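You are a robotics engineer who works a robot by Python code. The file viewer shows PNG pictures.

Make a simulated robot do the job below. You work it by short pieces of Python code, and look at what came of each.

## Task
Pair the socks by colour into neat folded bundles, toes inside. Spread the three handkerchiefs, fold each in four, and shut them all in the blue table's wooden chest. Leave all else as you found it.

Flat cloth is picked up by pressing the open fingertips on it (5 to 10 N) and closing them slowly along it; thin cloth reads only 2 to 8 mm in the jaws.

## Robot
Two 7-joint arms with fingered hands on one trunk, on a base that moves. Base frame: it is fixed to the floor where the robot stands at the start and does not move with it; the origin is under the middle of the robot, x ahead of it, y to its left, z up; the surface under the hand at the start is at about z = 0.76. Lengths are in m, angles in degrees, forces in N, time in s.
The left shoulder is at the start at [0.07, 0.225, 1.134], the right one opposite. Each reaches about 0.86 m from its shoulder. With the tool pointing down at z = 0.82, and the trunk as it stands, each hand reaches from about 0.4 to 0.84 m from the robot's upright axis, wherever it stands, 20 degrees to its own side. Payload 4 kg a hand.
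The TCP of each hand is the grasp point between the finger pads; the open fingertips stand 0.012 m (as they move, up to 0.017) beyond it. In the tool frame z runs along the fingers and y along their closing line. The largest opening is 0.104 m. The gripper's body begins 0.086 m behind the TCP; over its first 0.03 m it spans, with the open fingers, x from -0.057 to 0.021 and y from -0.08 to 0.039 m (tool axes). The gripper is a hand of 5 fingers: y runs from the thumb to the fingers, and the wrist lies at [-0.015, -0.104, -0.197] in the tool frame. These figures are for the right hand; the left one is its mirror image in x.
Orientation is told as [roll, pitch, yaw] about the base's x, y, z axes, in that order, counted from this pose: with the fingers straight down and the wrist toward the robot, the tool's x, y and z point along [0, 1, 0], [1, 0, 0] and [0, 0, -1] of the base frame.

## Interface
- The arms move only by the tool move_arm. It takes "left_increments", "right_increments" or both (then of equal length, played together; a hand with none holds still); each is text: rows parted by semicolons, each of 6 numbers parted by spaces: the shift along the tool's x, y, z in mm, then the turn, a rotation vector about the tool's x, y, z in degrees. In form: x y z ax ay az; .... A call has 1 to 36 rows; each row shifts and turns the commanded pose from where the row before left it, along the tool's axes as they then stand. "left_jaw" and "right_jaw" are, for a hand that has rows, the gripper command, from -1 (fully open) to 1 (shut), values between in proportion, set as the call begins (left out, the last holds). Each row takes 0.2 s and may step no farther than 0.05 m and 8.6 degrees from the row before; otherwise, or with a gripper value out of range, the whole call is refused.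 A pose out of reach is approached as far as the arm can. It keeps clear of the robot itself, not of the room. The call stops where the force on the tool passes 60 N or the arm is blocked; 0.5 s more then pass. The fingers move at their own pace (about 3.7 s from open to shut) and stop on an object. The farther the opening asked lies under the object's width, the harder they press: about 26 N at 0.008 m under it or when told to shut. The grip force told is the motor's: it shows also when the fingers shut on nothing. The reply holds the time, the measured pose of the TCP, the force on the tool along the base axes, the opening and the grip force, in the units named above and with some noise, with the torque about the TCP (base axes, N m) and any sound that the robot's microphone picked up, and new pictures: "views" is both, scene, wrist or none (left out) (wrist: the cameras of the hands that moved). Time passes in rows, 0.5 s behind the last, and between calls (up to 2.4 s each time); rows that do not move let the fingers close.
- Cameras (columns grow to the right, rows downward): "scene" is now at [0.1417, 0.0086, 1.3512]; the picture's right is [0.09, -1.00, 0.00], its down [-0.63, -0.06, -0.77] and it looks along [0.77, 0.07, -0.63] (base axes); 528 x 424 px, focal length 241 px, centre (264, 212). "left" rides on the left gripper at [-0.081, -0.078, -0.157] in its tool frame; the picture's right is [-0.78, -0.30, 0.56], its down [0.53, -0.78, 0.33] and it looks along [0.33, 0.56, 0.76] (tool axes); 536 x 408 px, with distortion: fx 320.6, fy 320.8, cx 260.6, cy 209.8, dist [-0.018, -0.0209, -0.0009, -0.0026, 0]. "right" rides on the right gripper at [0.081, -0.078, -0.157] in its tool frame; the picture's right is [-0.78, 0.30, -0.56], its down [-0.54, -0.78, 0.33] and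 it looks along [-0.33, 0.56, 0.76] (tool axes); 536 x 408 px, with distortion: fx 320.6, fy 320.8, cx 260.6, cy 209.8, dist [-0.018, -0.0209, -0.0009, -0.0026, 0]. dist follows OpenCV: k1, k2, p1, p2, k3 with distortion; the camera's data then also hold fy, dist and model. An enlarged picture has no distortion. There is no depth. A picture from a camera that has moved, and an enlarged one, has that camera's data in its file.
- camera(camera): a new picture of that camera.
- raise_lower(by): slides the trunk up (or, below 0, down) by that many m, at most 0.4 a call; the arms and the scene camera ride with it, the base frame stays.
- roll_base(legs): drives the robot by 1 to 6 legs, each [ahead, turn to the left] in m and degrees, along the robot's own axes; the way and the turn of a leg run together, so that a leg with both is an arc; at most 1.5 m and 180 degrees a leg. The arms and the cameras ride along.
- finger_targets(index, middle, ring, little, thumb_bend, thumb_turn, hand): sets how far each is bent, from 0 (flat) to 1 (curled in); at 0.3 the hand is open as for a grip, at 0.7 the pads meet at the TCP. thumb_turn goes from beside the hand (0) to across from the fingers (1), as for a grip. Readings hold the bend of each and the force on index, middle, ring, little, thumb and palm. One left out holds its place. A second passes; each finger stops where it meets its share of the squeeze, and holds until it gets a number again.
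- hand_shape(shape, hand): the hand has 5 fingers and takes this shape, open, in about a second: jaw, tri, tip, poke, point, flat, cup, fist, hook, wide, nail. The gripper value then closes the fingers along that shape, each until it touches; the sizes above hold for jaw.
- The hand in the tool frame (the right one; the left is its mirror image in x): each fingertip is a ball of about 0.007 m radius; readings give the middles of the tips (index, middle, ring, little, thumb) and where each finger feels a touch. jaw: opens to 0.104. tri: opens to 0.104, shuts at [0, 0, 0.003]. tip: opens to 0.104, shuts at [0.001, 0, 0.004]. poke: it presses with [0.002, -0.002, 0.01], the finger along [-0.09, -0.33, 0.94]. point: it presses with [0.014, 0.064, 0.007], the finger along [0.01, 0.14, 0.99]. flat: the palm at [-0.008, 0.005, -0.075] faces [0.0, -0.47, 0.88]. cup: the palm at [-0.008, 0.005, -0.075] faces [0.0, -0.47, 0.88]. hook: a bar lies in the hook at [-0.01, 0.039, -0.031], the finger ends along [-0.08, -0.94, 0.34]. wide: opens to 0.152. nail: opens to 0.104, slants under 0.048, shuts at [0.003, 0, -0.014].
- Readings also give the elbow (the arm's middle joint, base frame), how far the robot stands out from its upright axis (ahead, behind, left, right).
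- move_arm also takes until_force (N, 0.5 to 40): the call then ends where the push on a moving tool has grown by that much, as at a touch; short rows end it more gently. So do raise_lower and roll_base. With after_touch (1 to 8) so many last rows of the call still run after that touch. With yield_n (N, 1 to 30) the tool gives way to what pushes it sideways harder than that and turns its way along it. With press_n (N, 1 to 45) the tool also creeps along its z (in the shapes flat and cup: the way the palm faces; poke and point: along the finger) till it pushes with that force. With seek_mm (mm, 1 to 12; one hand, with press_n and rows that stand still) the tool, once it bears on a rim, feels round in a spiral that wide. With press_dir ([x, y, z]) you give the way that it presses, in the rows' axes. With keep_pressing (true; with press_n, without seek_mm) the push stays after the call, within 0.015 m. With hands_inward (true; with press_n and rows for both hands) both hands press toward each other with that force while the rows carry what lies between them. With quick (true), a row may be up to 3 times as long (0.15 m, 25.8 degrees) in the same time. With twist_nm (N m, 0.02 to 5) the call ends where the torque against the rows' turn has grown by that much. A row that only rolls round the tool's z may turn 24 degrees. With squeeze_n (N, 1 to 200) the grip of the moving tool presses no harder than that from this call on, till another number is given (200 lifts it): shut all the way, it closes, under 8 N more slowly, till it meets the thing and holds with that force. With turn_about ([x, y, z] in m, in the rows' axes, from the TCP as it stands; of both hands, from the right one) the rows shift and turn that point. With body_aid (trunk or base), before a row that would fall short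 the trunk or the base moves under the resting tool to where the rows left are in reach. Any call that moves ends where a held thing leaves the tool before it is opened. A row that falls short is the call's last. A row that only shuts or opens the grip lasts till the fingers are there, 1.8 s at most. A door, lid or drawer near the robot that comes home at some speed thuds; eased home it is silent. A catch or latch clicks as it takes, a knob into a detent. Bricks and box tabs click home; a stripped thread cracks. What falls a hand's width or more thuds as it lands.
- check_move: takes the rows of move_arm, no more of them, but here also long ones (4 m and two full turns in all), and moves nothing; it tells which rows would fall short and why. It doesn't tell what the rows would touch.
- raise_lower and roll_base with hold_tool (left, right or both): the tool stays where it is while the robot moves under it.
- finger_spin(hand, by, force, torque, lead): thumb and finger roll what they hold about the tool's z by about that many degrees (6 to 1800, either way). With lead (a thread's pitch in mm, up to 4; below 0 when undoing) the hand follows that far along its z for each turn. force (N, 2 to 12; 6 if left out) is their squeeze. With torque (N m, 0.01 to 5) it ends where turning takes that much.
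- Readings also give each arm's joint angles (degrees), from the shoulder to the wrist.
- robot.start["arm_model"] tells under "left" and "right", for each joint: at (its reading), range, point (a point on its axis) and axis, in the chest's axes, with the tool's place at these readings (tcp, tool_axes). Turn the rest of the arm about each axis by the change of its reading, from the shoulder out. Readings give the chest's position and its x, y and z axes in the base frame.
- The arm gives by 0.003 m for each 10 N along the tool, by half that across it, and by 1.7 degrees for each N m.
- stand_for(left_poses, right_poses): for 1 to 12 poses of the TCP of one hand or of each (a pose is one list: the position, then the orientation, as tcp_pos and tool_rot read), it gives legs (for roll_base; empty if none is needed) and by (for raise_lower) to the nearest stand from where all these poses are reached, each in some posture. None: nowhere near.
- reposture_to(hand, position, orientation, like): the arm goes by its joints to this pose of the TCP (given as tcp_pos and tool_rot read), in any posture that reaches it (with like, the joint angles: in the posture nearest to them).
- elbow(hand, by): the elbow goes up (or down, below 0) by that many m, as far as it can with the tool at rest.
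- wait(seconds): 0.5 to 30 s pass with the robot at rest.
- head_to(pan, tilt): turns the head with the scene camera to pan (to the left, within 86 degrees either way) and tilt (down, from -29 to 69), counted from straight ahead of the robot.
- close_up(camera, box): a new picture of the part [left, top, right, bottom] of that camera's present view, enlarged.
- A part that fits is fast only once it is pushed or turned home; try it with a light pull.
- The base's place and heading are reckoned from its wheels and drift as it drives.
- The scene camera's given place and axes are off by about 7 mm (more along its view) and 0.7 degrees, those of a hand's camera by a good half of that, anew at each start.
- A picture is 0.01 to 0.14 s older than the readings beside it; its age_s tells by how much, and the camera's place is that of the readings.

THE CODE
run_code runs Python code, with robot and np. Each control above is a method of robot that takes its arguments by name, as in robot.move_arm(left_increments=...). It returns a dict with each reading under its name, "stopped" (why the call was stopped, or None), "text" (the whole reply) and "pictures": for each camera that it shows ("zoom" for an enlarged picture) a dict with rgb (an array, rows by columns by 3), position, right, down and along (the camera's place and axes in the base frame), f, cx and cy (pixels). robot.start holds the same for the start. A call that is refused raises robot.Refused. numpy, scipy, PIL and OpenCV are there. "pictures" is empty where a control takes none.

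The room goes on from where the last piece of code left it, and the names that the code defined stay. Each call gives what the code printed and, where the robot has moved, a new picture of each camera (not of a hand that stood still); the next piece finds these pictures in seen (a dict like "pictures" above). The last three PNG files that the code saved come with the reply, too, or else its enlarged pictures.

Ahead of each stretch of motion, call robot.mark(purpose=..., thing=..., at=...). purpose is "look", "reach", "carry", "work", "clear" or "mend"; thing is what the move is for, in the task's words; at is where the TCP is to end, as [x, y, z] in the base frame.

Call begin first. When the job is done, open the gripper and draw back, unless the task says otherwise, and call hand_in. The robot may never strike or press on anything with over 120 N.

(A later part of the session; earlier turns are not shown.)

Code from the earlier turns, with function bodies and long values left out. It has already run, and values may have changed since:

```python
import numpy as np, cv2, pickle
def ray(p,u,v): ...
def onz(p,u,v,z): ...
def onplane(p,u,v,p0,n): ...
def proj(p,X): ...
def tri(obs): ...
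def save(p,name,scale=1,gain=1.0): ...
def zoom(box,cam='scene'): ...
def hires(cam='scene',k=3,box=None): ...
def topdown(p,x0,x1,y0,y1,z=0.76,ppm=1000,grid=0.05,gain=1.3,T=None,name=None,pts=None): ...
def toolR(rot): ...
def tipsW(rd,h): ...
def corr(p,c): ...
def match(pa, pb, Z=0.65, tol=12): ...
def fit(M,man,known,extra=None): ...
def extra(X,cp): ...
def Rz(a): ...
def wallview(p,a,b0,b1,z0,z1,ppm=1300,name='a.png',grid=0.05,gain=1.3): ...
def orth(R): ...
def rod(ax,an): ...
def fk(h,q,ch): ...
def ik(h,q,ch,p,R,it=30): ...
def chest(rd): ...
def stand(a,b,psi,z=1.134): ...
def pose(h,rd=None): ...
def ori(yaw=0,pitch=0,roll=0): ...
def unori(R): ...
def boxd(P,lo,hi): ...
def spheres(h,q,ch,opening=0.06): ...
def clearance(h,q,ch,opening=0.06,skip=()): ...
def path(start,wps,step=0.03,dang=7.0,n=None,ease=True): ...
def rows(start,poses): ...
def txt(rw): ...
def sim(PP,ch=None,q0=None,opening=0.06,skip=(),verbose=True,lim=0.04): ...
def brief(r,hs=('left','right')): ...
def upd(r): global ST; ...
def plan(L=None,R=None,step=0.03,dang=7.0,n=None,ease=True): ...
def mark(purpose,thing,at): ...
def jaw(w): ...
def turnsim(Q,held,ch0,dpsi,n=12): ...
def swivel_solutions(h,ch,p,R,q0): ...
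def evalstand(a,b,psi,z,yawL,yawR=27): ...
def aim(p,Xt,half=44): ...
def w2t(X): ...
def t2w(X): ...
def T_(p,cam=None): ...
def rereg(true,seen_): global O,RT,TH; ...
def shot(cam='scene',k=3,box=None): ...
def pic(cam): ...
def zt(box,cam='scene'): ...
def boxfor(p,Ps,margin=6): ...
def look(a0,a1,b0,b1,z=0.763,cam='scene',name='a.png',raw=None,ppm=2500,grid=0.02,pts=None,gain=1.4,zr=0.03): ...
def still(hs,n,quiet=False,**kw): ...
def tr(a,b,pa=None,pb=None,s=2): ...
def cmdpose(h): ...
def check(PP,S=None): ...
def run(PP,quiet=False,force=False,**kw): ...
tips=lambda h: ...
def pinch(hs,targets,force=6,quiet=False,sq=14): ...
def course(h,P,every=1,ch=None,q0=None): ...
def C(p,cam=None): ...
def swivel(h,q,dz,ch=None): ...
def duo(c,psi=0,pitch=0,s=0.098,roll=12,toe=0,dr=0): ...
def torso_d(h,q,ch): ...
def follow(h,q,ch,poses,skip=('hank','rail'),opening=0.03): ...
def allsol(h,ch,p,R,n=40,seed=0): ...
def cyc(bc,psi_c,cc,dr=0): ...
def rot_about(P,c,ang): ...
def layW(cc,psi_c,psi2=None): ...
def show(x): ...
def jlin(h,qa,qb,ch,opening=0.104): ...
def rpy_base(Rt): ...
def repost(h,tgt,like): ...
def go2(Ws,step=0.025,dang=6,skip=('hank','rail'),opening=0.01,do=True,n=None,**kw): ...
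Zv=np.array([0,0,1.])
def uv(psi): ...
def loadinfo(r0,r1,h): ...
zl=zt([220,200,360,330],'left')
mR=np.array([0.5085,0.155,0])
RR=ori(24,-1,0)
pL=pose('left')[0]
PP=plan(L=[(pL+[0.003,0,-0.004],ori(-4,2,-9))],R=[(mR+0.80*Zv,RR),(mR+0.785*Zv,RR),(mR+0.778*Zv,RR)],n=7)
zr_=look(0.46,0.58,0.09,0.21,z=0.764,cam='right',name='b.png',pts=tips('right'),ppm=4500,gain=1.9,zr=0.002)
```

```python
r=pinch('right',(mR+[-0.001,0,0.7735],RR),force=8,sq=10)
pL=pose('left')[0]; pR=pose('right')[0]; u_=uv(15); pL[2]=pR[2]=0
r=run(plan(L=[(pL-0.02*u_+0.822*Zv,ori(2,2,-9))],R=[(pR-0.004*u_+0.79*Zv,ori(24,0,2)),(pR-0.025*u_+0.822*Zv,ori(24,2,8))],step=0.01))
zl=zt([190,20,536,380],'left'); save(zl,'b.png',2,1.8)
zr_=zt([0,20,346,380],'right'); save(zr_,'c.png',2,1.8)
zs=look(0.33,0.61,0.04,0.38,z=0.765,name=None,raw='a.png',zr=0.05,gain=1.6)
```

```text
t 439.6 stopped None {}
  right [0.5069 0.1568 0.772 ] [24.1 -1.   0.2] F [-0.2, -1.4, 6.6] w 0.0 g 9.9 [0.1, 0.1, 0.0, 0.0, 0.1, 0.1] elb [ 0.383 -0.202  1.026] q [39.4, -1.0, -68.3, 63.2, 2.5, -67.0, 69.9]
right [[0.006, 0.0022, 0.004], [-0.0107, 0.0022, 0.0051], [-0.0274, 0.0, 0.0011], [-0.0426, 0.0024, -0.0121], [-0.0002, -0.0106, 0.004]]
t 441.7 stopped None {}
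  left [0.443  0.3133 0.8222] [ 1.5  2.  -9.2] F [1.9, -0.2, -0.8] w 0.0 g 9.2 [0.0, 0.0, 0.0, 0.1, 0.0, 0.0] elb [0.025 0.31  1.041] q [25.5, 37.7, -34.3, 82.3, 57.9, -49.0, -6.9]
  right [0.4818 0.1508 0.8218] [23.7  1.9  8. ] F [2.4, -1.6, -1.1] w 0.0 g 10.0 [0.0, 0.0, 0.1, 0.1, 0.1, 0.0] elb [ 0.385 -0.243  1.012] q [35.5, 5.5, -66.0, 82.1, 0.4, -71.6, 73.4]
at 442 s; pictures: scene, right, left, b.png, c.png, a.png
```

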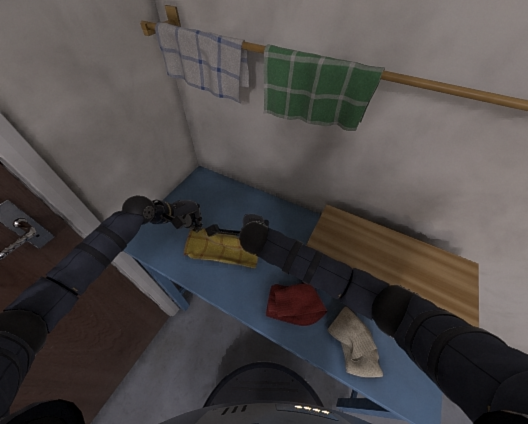

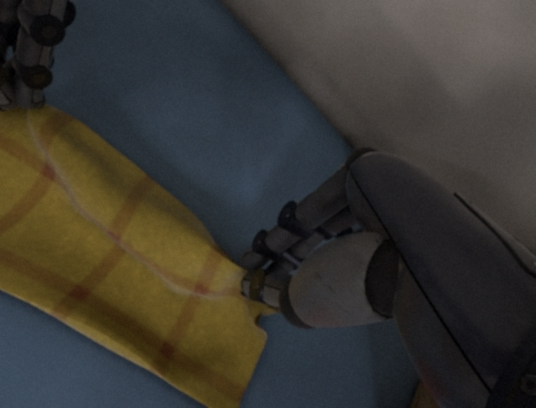

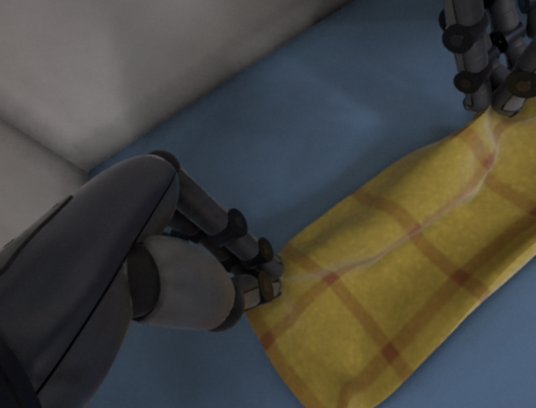

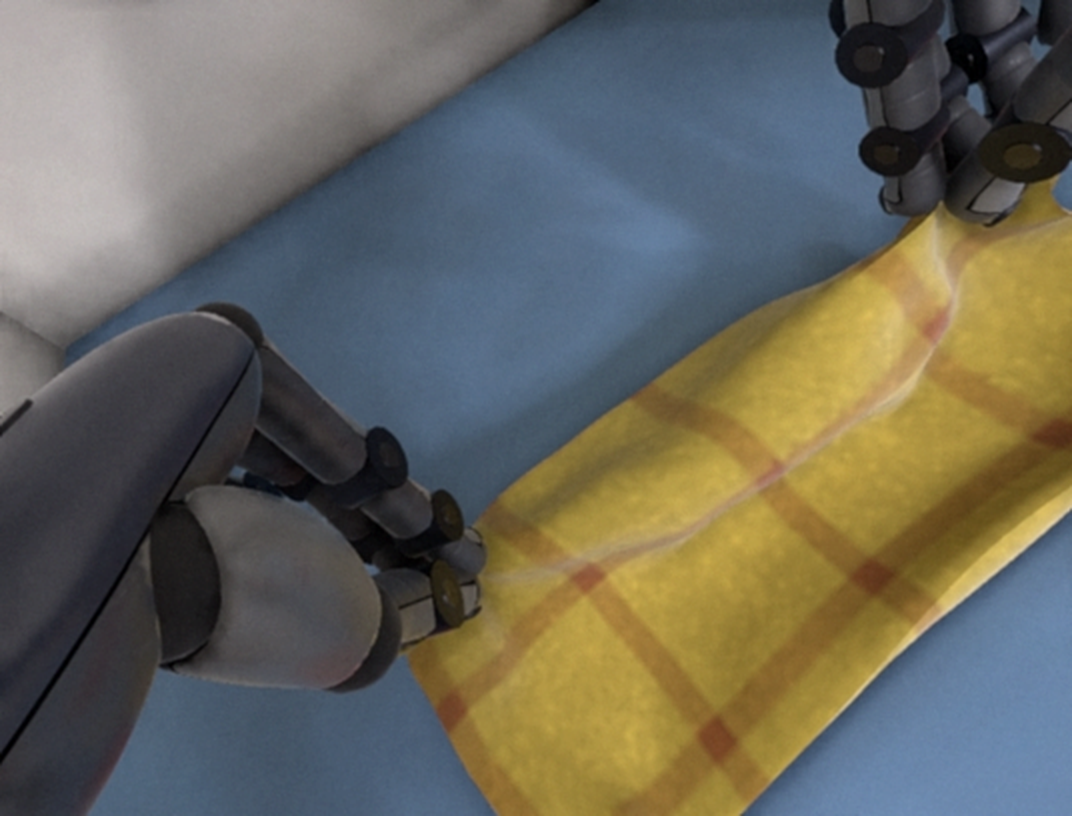

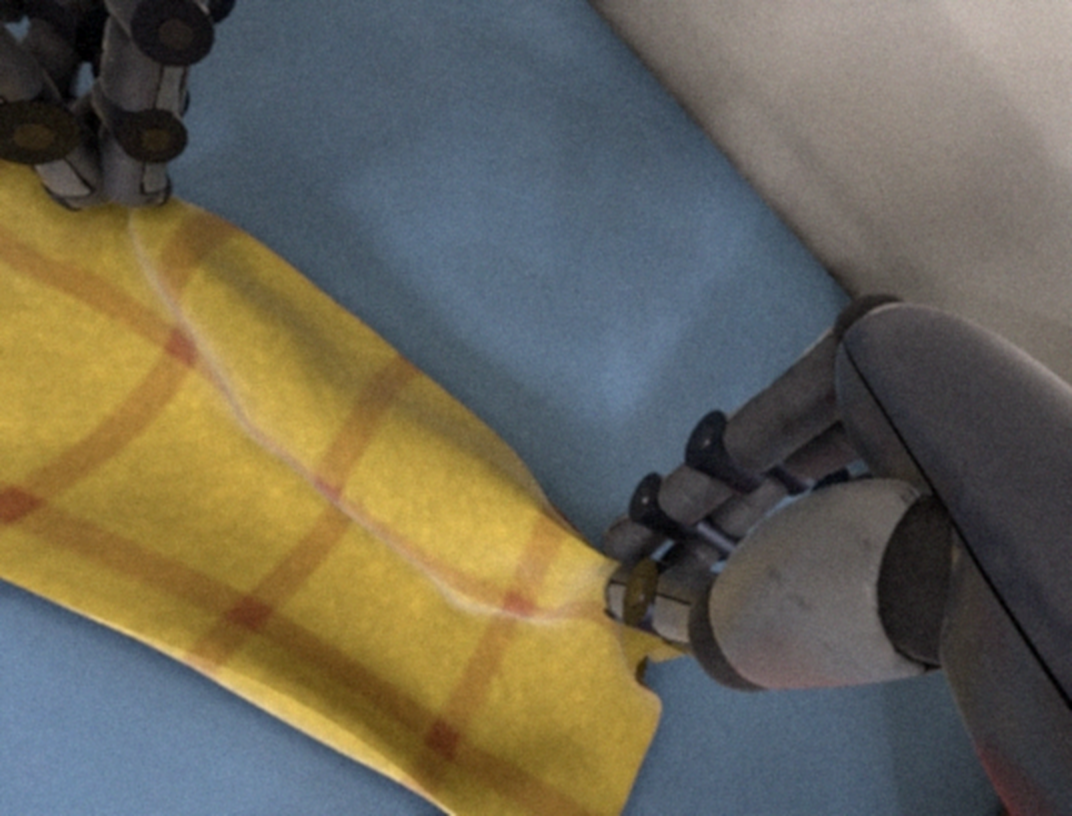

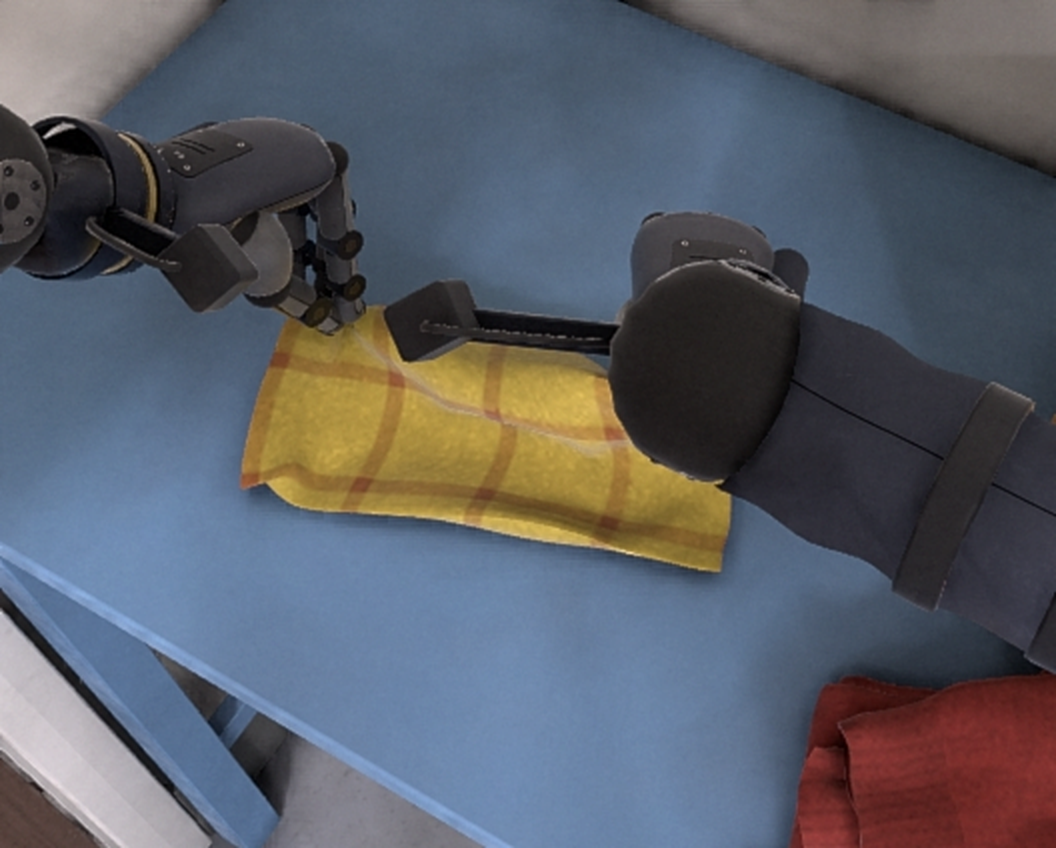

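```python
mark('mend','yellow handkerchief, lay the top half again',[0.38,0.297,0.852])
PP=plan(L=[([0.415,0.307,0.843],ori(3,0,-9)),([0.383,0.299,0.853],ori(4,-5,-9))],R=[([0.456,0.142,0.843],ori(23,0,9)),([0.426,0.133,0.853],ori(23,-5,9))],step=0.012)
sim(PP,opening=0.01); r=run(PP)
zl=zt([190,20,536,380],'left'); save(zl,'b.png',2,1.8)
zr_=zt([0,20,346,380],'right'); save(zr_,'c.png',2,1.8)
zs=look(0.33,0.61,0.04,0.38,z=0.765,name=None,raw='a.png',zr=0.05,gain=1.6)
```

```text
left n 7 err 0.0002 q [ 21.  46. -33.  98.  54. -59.   7.] elbow [-0.018  0.328  1.059] max b 0.328 {}
right n 7 err 0.0002 q [ 33.   6. -65.  94.   5. -84.  73.] elbow [ 0.377 -0.25   1.005] max b -0.244 {}
between arms (np.float64(0.025), 'cam', 'cam', 6)
t 443.6 stopped None {}
  left [0.383  0.2987 0.8524] [ 4.2 -5.2 -8.7] F [1.4, 1.5, 0.2] w 0.0 g 10.1 [0.1, 0.1, 0.0, 0.0, 0.0, 0.0] elb [-0.017  0.328  1.057] q [20.8, 45.5, -32.6, 97.9, 53.7, -59.3, 7.3]
  right [0.4259 0.1328 0.853 ] [23.1 -4.9  8.8] F [2.5, -0.7, -0.8] w 0.0 g 9.9 [0.1, 0.0, 0.0, 0.0, 0.0, 0.0] elb [ 0.379 -0.249  1.005] q [33.7, 6.0, -65.0, 93.8, 5.4, -84.4, 73.7]
at 444 s; pictures: scene, right, left, b.png, c.png, a.png
```

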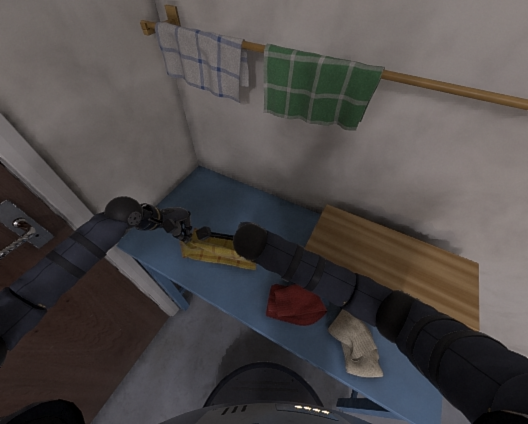

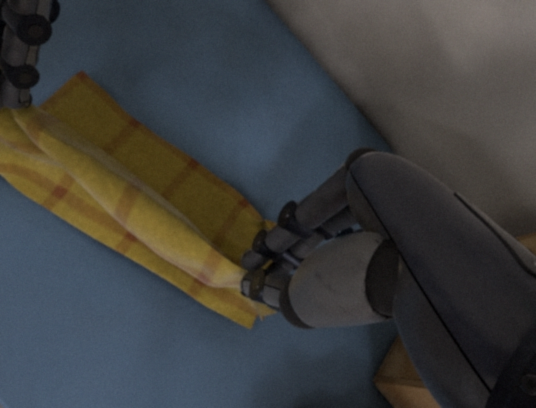

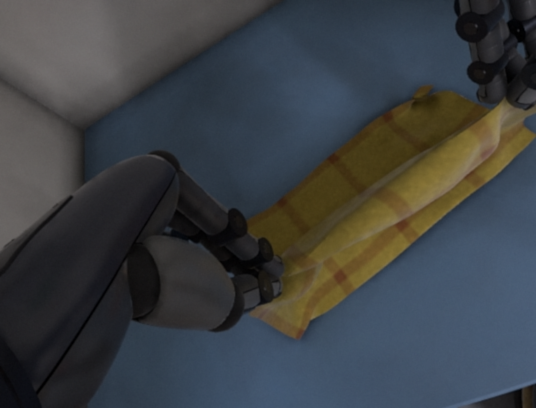

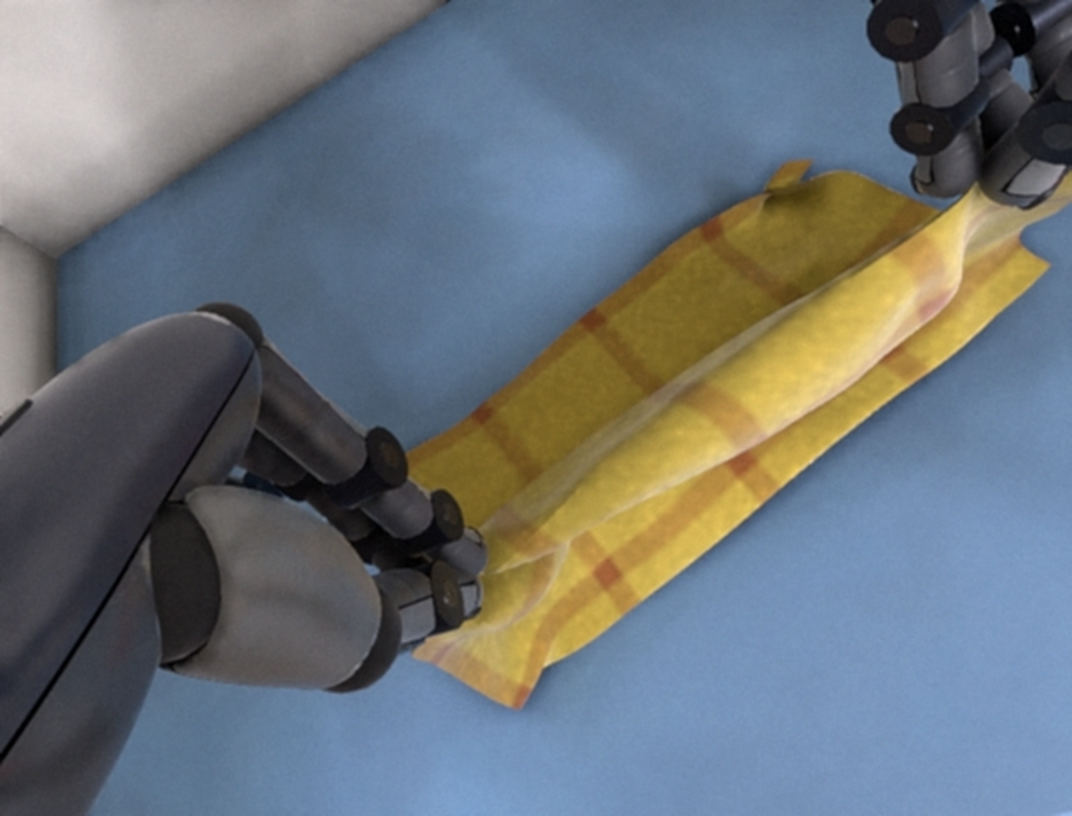

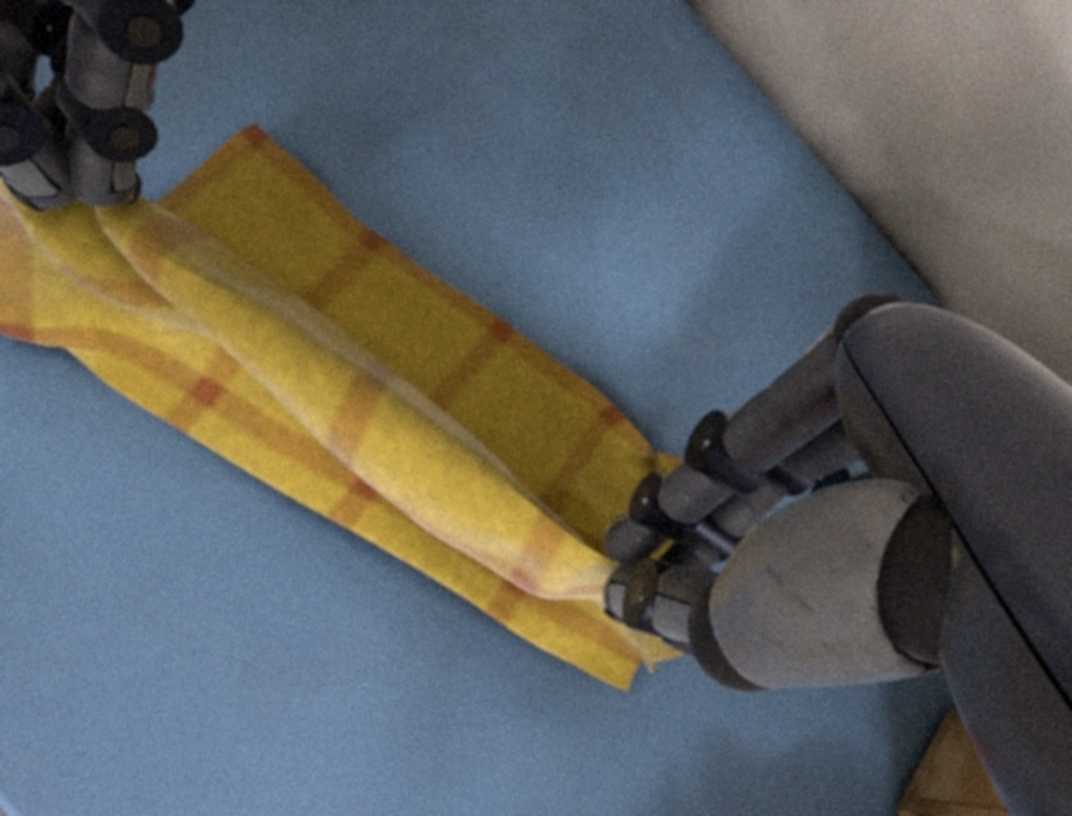

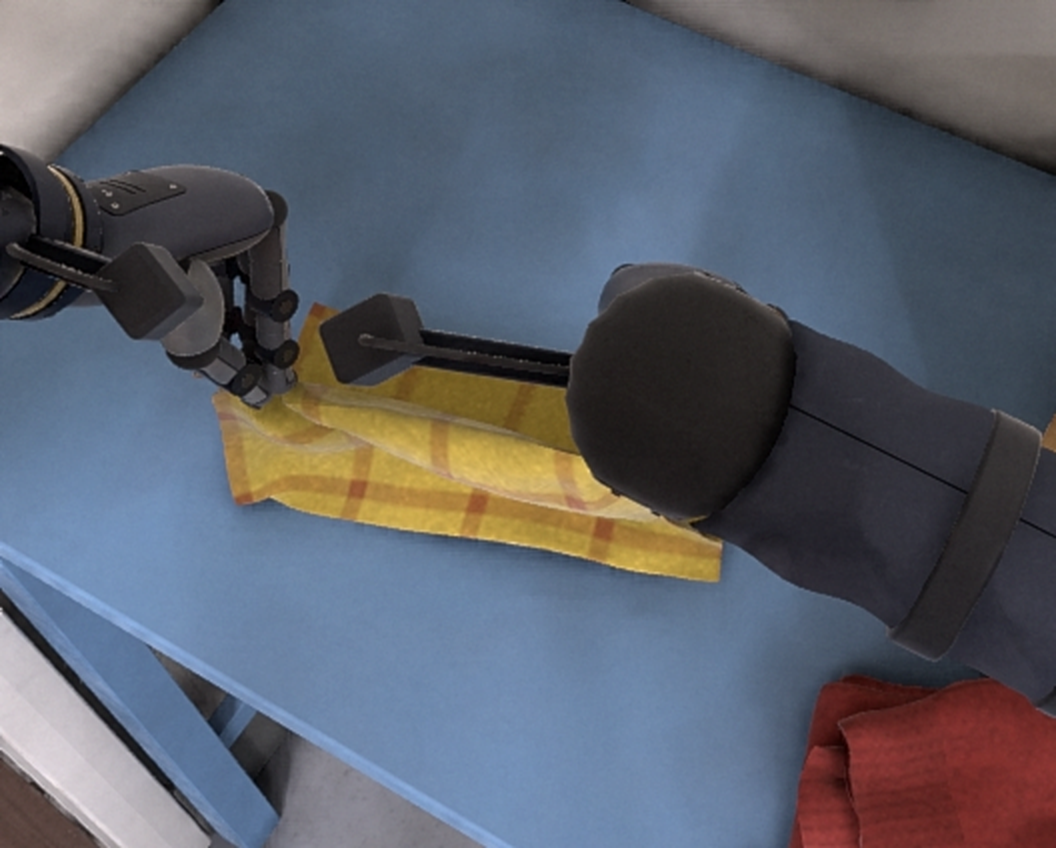

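```python
PP=plan(L=[([0.345,0.289,0.853],ori(4,-5,-9)),([0.308,0.279,0.828],ori(5,-8,-9))],R=[([0.389,0.122,0.853],ori(23,-5,9)),([0.352,0.112,0.828],ori(23,-8,9))],step=0.012)
sim(PP,opening=0.01); r=run(PP)
zl=zt([190,20,536,380],'left'); save(zl,'b.png',2,1.8)
zr_=zt([0,20,346,380],'right'); save(zr_,'c.png',2,1.8)
zs=look(0.29,0.57,0.06,0.38,z=0.764,name='a.png',raw=None,zr=0.05,ppm=3000,gain=1.6)
```

```text
left n 9 err 0.0002 q [  8.  53. -30. 108.  52. -55.  13.] elbow [-0.08   0.329  1.073] max b 0.333 {}
right n 9 err 0.0002 q [ 27.   6. -70.  99.   1. -88.  79.] elbow [ 0.347 -0.263  0.984] max b -0.251 {}
between arms (np.float64(0.022), 'cam', 'cam', 8)
t 446.0 stopped None {}
  left [0.3083 0.2788 0.8273] [ 5.  -7.7 -8.9] F [0.8, 0.7, -1.0] w 0.0 g 10.1 [0.0, 0.1, 0.1, 0.1, 0.0, 0.0] elb [-0.081  0.329  1.073] q [7.6, 53.1, -30.1, 107.6, 51.6, -54.6, 12.6]
  right [0.3519 0.1123 0.8289] [23.1 -7.9  9. ] F [0.8, 0.8, 0.4] w 0.0 g 10.3 [0.0, 0.0, 0.0, 0.0, 0.0, 0.0] elb [ 0.348 -0.263  0.984] q [27.1, 5.7, -69.8, 99.3, 1.2, -88.1, 78.9]
at 446 s; pictures: scene, right, left, b.png, c.png, a.png
```

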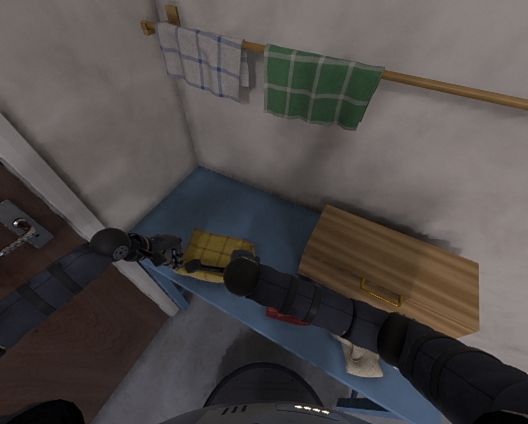

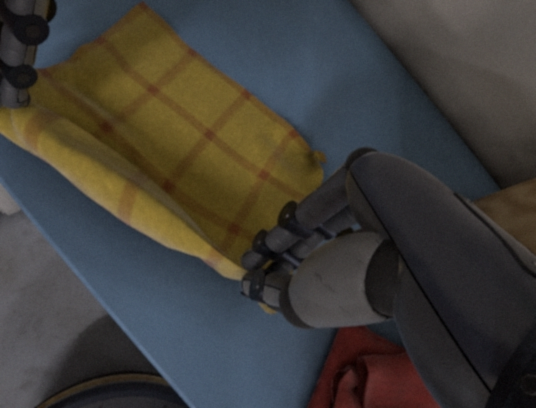

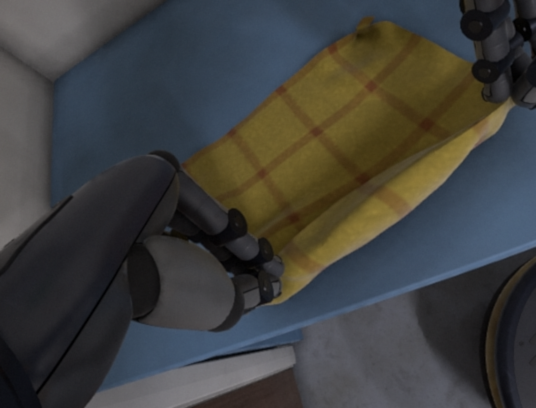

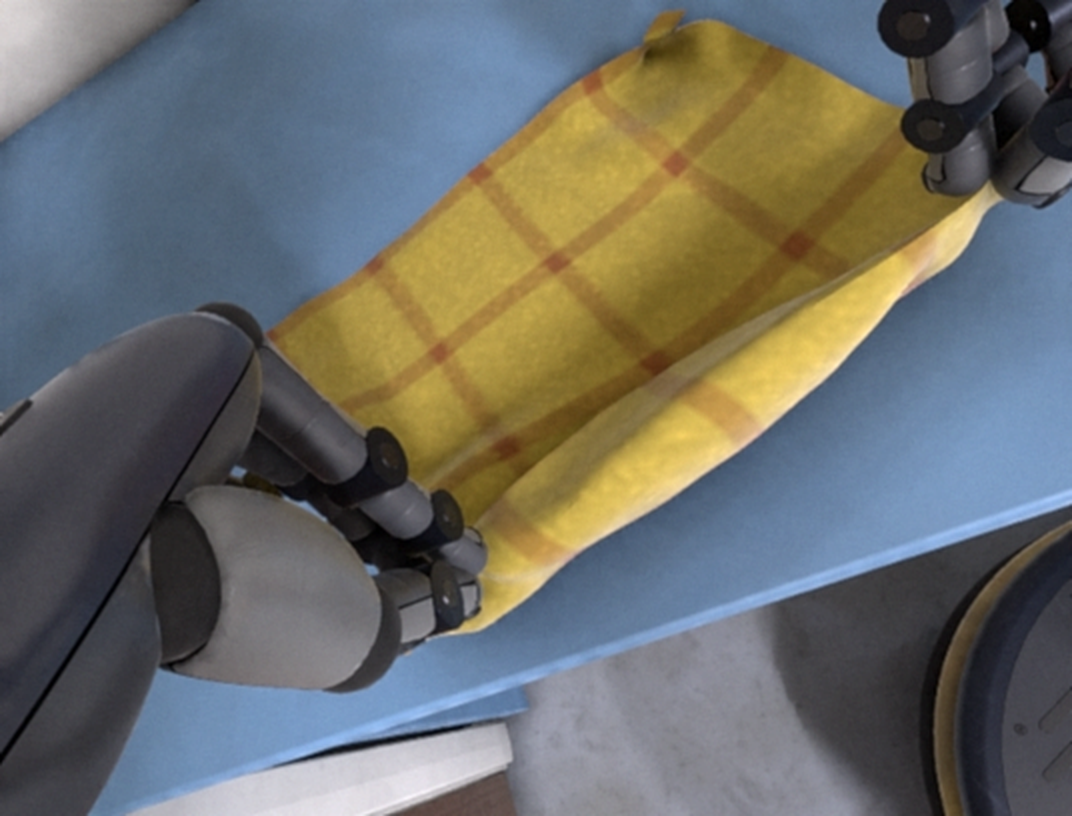

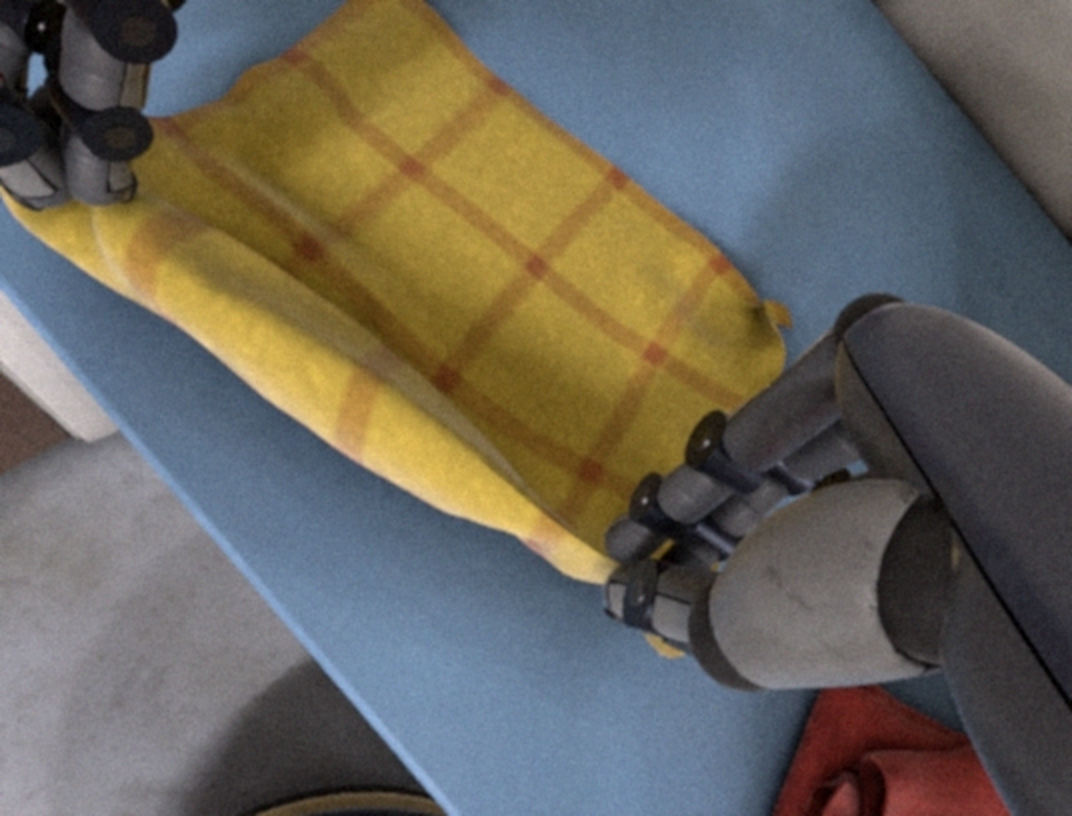

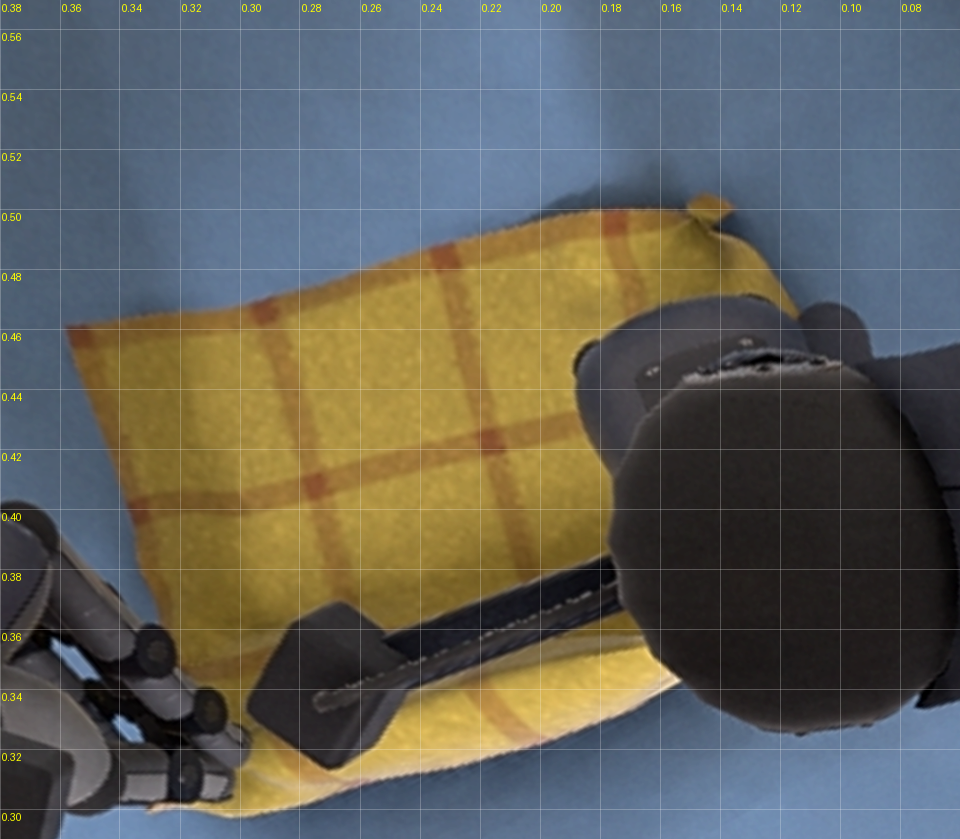

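```python
eL=np.array([0.446,0.318,0]); eR=np.array([0.4846,0.153,0]); u_=uv(13.5)
def arcW(e,Rs,pts_): return [(e+d_*u_+z_*Zv,R_) for (d_,z_),R_ in zip(pts_,Rs)]
pts_=[(-0.105,0.855),(-0.055,0.848),(-0.018,0.818),(-0.004,0.796)]
PP=plan(L=arcW(eL,[ori(5,p_,-9) for p_ in (0,8,16,18)],pts_),R=arcW(eR,[ori(22,p_,9) for p_ in (0,8,16,18)],pts_),step=0.012)
mark('work','fold the yellow handkerchief in half',eL+0.78*Zv)
sim(PP,opening=0.01); r=run(PP)
zl=zt([190,20,536,380],'left'); save(zl,'b.png',2,1.8)
zr_=zt([0,20,346,380],'right'); save(zr_,'c.png',2,1.8)
zs=look(0.29,0.57,0.06,0.38,z=0.764,name='a.png',raw=None,zr=0.05,ppm=3000,gain=1.6)
```

```text
left n 16 err 0.0002 q [ 16.  40. -34.  82.  65. -24. -16.] elbow [-0.016  0.299  1.029] max b 0.332 {}
right n 16 err 0.0002 q [ 32.   6. -75.  80. -23. -66.  91.] elbow [ 0.369 -0.256  0.997] max b -0.254 {}
between arms (np.float64(0.022), 'cam', 'cam', 0)
t 449.7 stopped None {}
  left [0.4429 0.3173 0.7961] [ 5.  17.9 -9.1] F [-2.6, 1.5, 0.7] w 0.0 g 9.7 [0.1, 0.0, 0.0, 0.0, 0.0, 0.0] elb [-0.014  0.3    1.029] q [16.5, 39.5, -34.3, 81.5, 65.3, -23.9, -16.3]
  right [0.4807 0.1524 0.7954] [21.9 17.8  9.2] F [-0.3, -2.3, 2.2] w 0.0 g 9.9 [0.1, 0.1, 0.1, 0.1, 0.1, 0.0] elb [ 0.369 -0.256  0.997] q [31.6, 6.4, -74.7, 79.5, -22.6, -65.4, 90.9]
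at 450 s; pictures: scene, right, left, b.png, c.png, a.png
```

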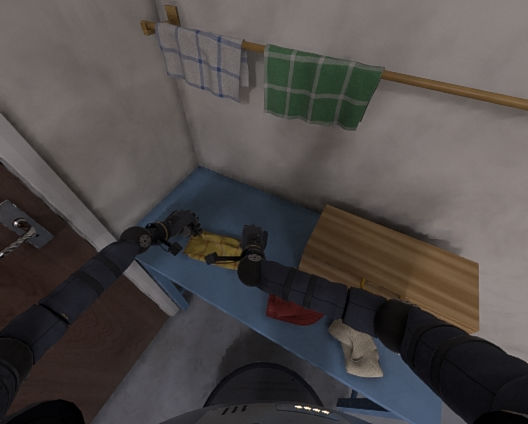

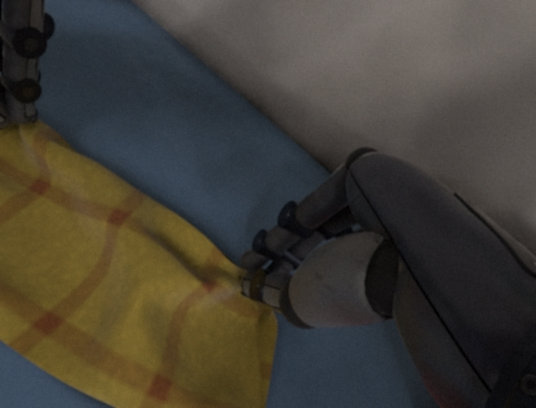

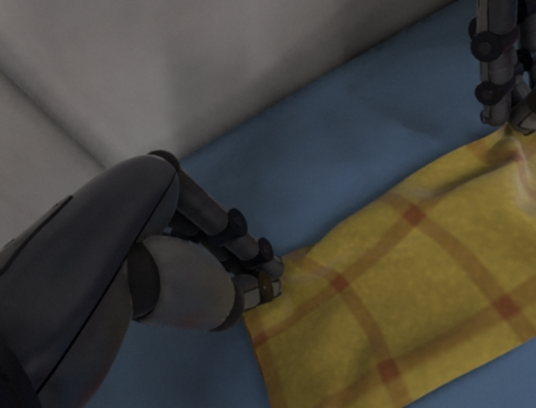

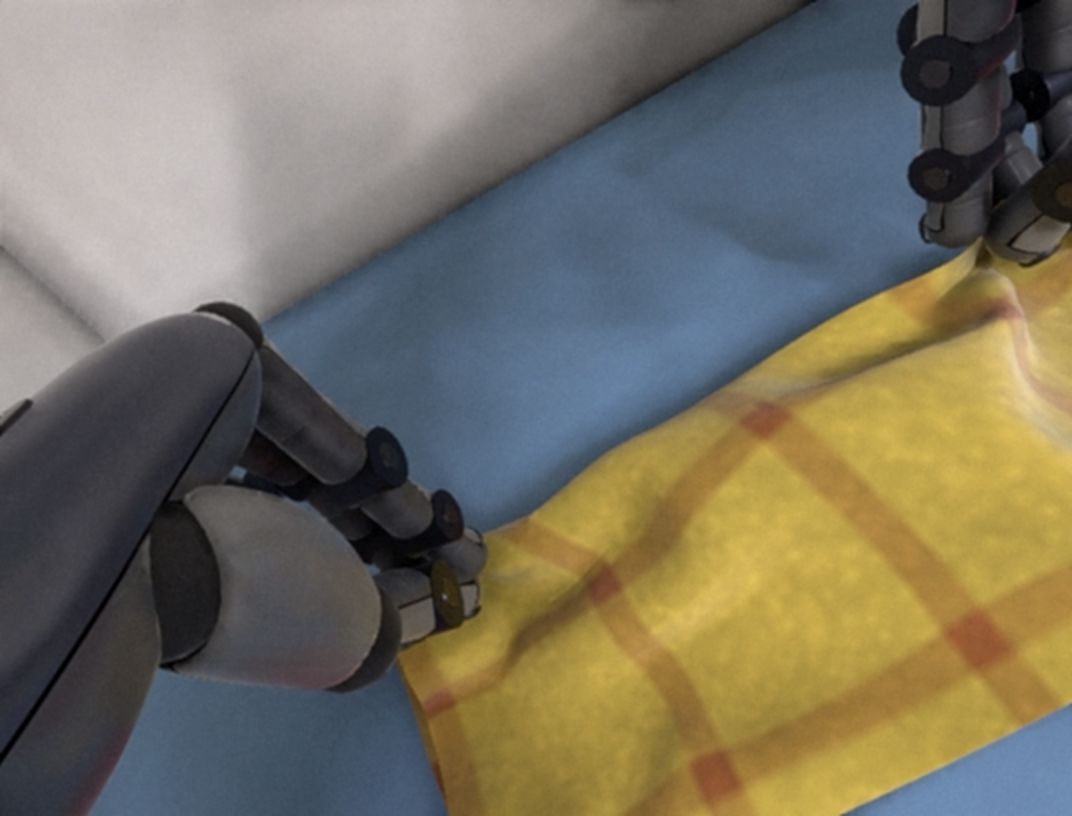

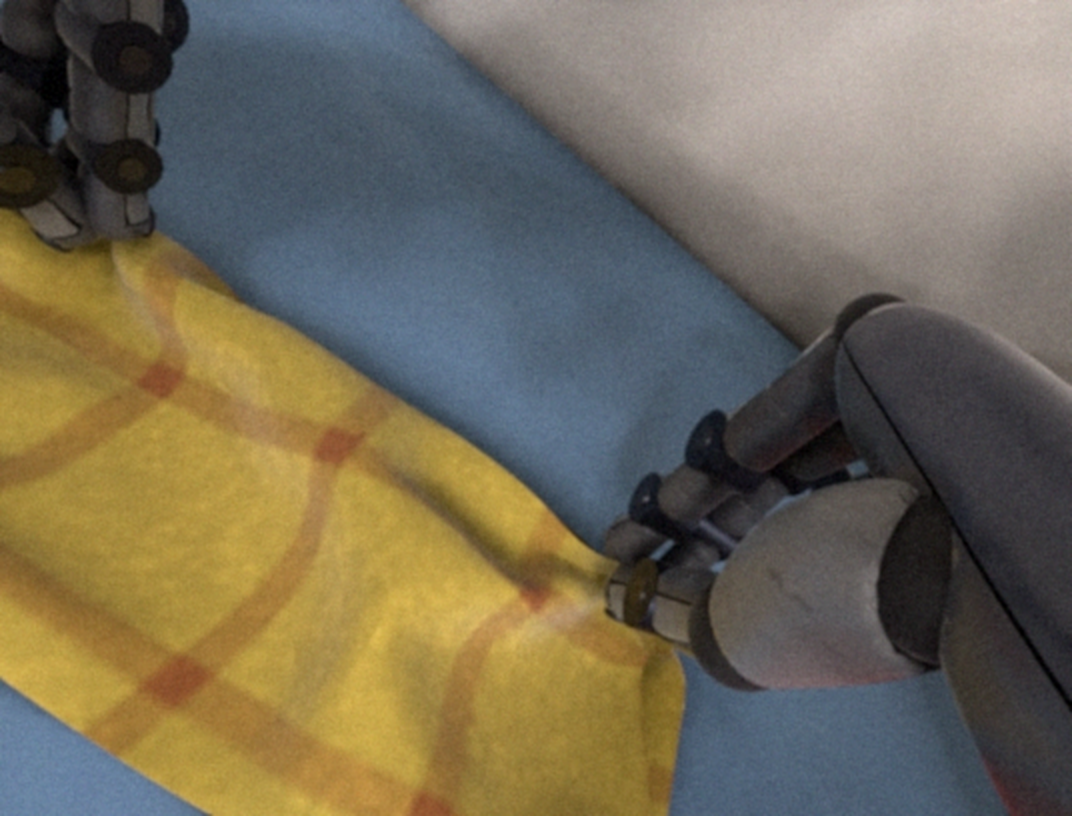

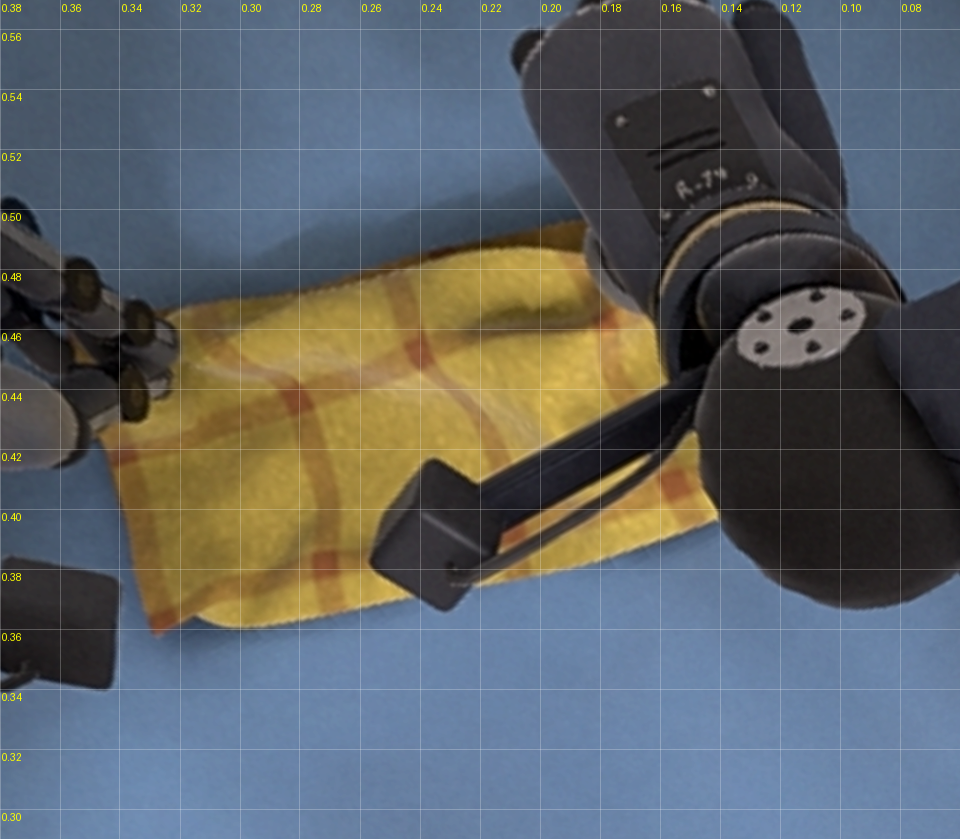

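```python
eL2=eL+0.014*u_; eR2=eR+0.018*u_
PP=plan(L=[(eL2+0.792*Zv,ori(3,10,-6)),(eL2+0.777*Zv,ori(1,1,-3))],R=[(eR2+0.792*Zv,ori(24,10,6)),(eR2+0.777*Zv,ori(26,0,3))],step=0.008,dang=4)
sim(PP,opening=0.01); r=run(PP,quiet=True)
mark('clear','yellow handkerchief',eL2+0.85*Zv)
r=still(['left','right'],6,quiet=True,left_jaw=jaw(0.03),right_jaw=jaw(0.03))
PP=plan(L=[(eL2+0.80*Zv,ori(1,1,-3)),(eL2+[-0.03,0.02,0.86],ori(0,3,-5))],R=[(eR2+0.80*Zv,ori(26,0,3)),(eR2+[-0.04,-0.05,0.88],ori(22,8,5))],step=0.025)
sim(PP,opening=0.03); r=run(PP)
zl=look(0.33,0.56,0.08,0.38,z=0.765,cam='left',name='a.png',raw='b.png',ppm=3000,gain=1.9,zr=0.002)
zr_=look(0.33,0.56,0.08,0.38,z=0.765,cam='right',name=None,raw='c.png',ppm=3000,gain=1.9,zr=0.002)
```

```text
left n 7 err 0.0001 q [ 28.  33. -40.  73.  51. -44.  -8.] elbow [0.051 0.299 1.034] max b 0.300 {'table': (0.035, 'thumb', 6)}
right n 7 err 0.0000 q [ 40.   2. -70.  68.   4. -65.  72.] elbow [ 0.391 -0.216  1.025] max b -0.216 {'table': (0.035, 'thumb', 6)}
between arms (np.float64(0.003), 'cam', 'cam', 6)
left n 6 err 0.0001 q [ 27.  44. -35.  88.  59. -50.  -6.] elbow [0.007 0.333 1.065] max b 0.333 {}
right n 6 err 0.0000 q [ 37.  12. -71. 101.  -4. -86.  78.] elbow [ 0.404 -0.275  1.018] max b -0.218 {}
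between arms (np.float64(0.003), 'cam', 'cam', 0)
t 456.2 stopped None {}
  left [0.4301 0.3417 0.8601] [ 0.3  2.7 -5.1] F [1.4, -1.5, -1.4] w 0.0304 g 0.0 [0.0, 0.0, 0.0, 0.0, 0.0, 0.0] elb [0.008 0.333 1.064] q [27.0, 43.9, -34.6, 87.8, 58.8, -50.7, -5.9]
  right [0.4623 0.1067 0.8802] [22.   7.8  4.8] F [0.7, -0.5, -0.8] w 0.0308 g 0.1 [0.0, 0.1, 0.0, 0.0, 0.0, 0.0] elb [ 0.403 -0.275  1.017] q [36.5, 12.0, -70.7, 101.0, -4.1, -86.7, 77.8]
at 456 s; pictures: scene, right, left, a.png, b.png, c.png
```

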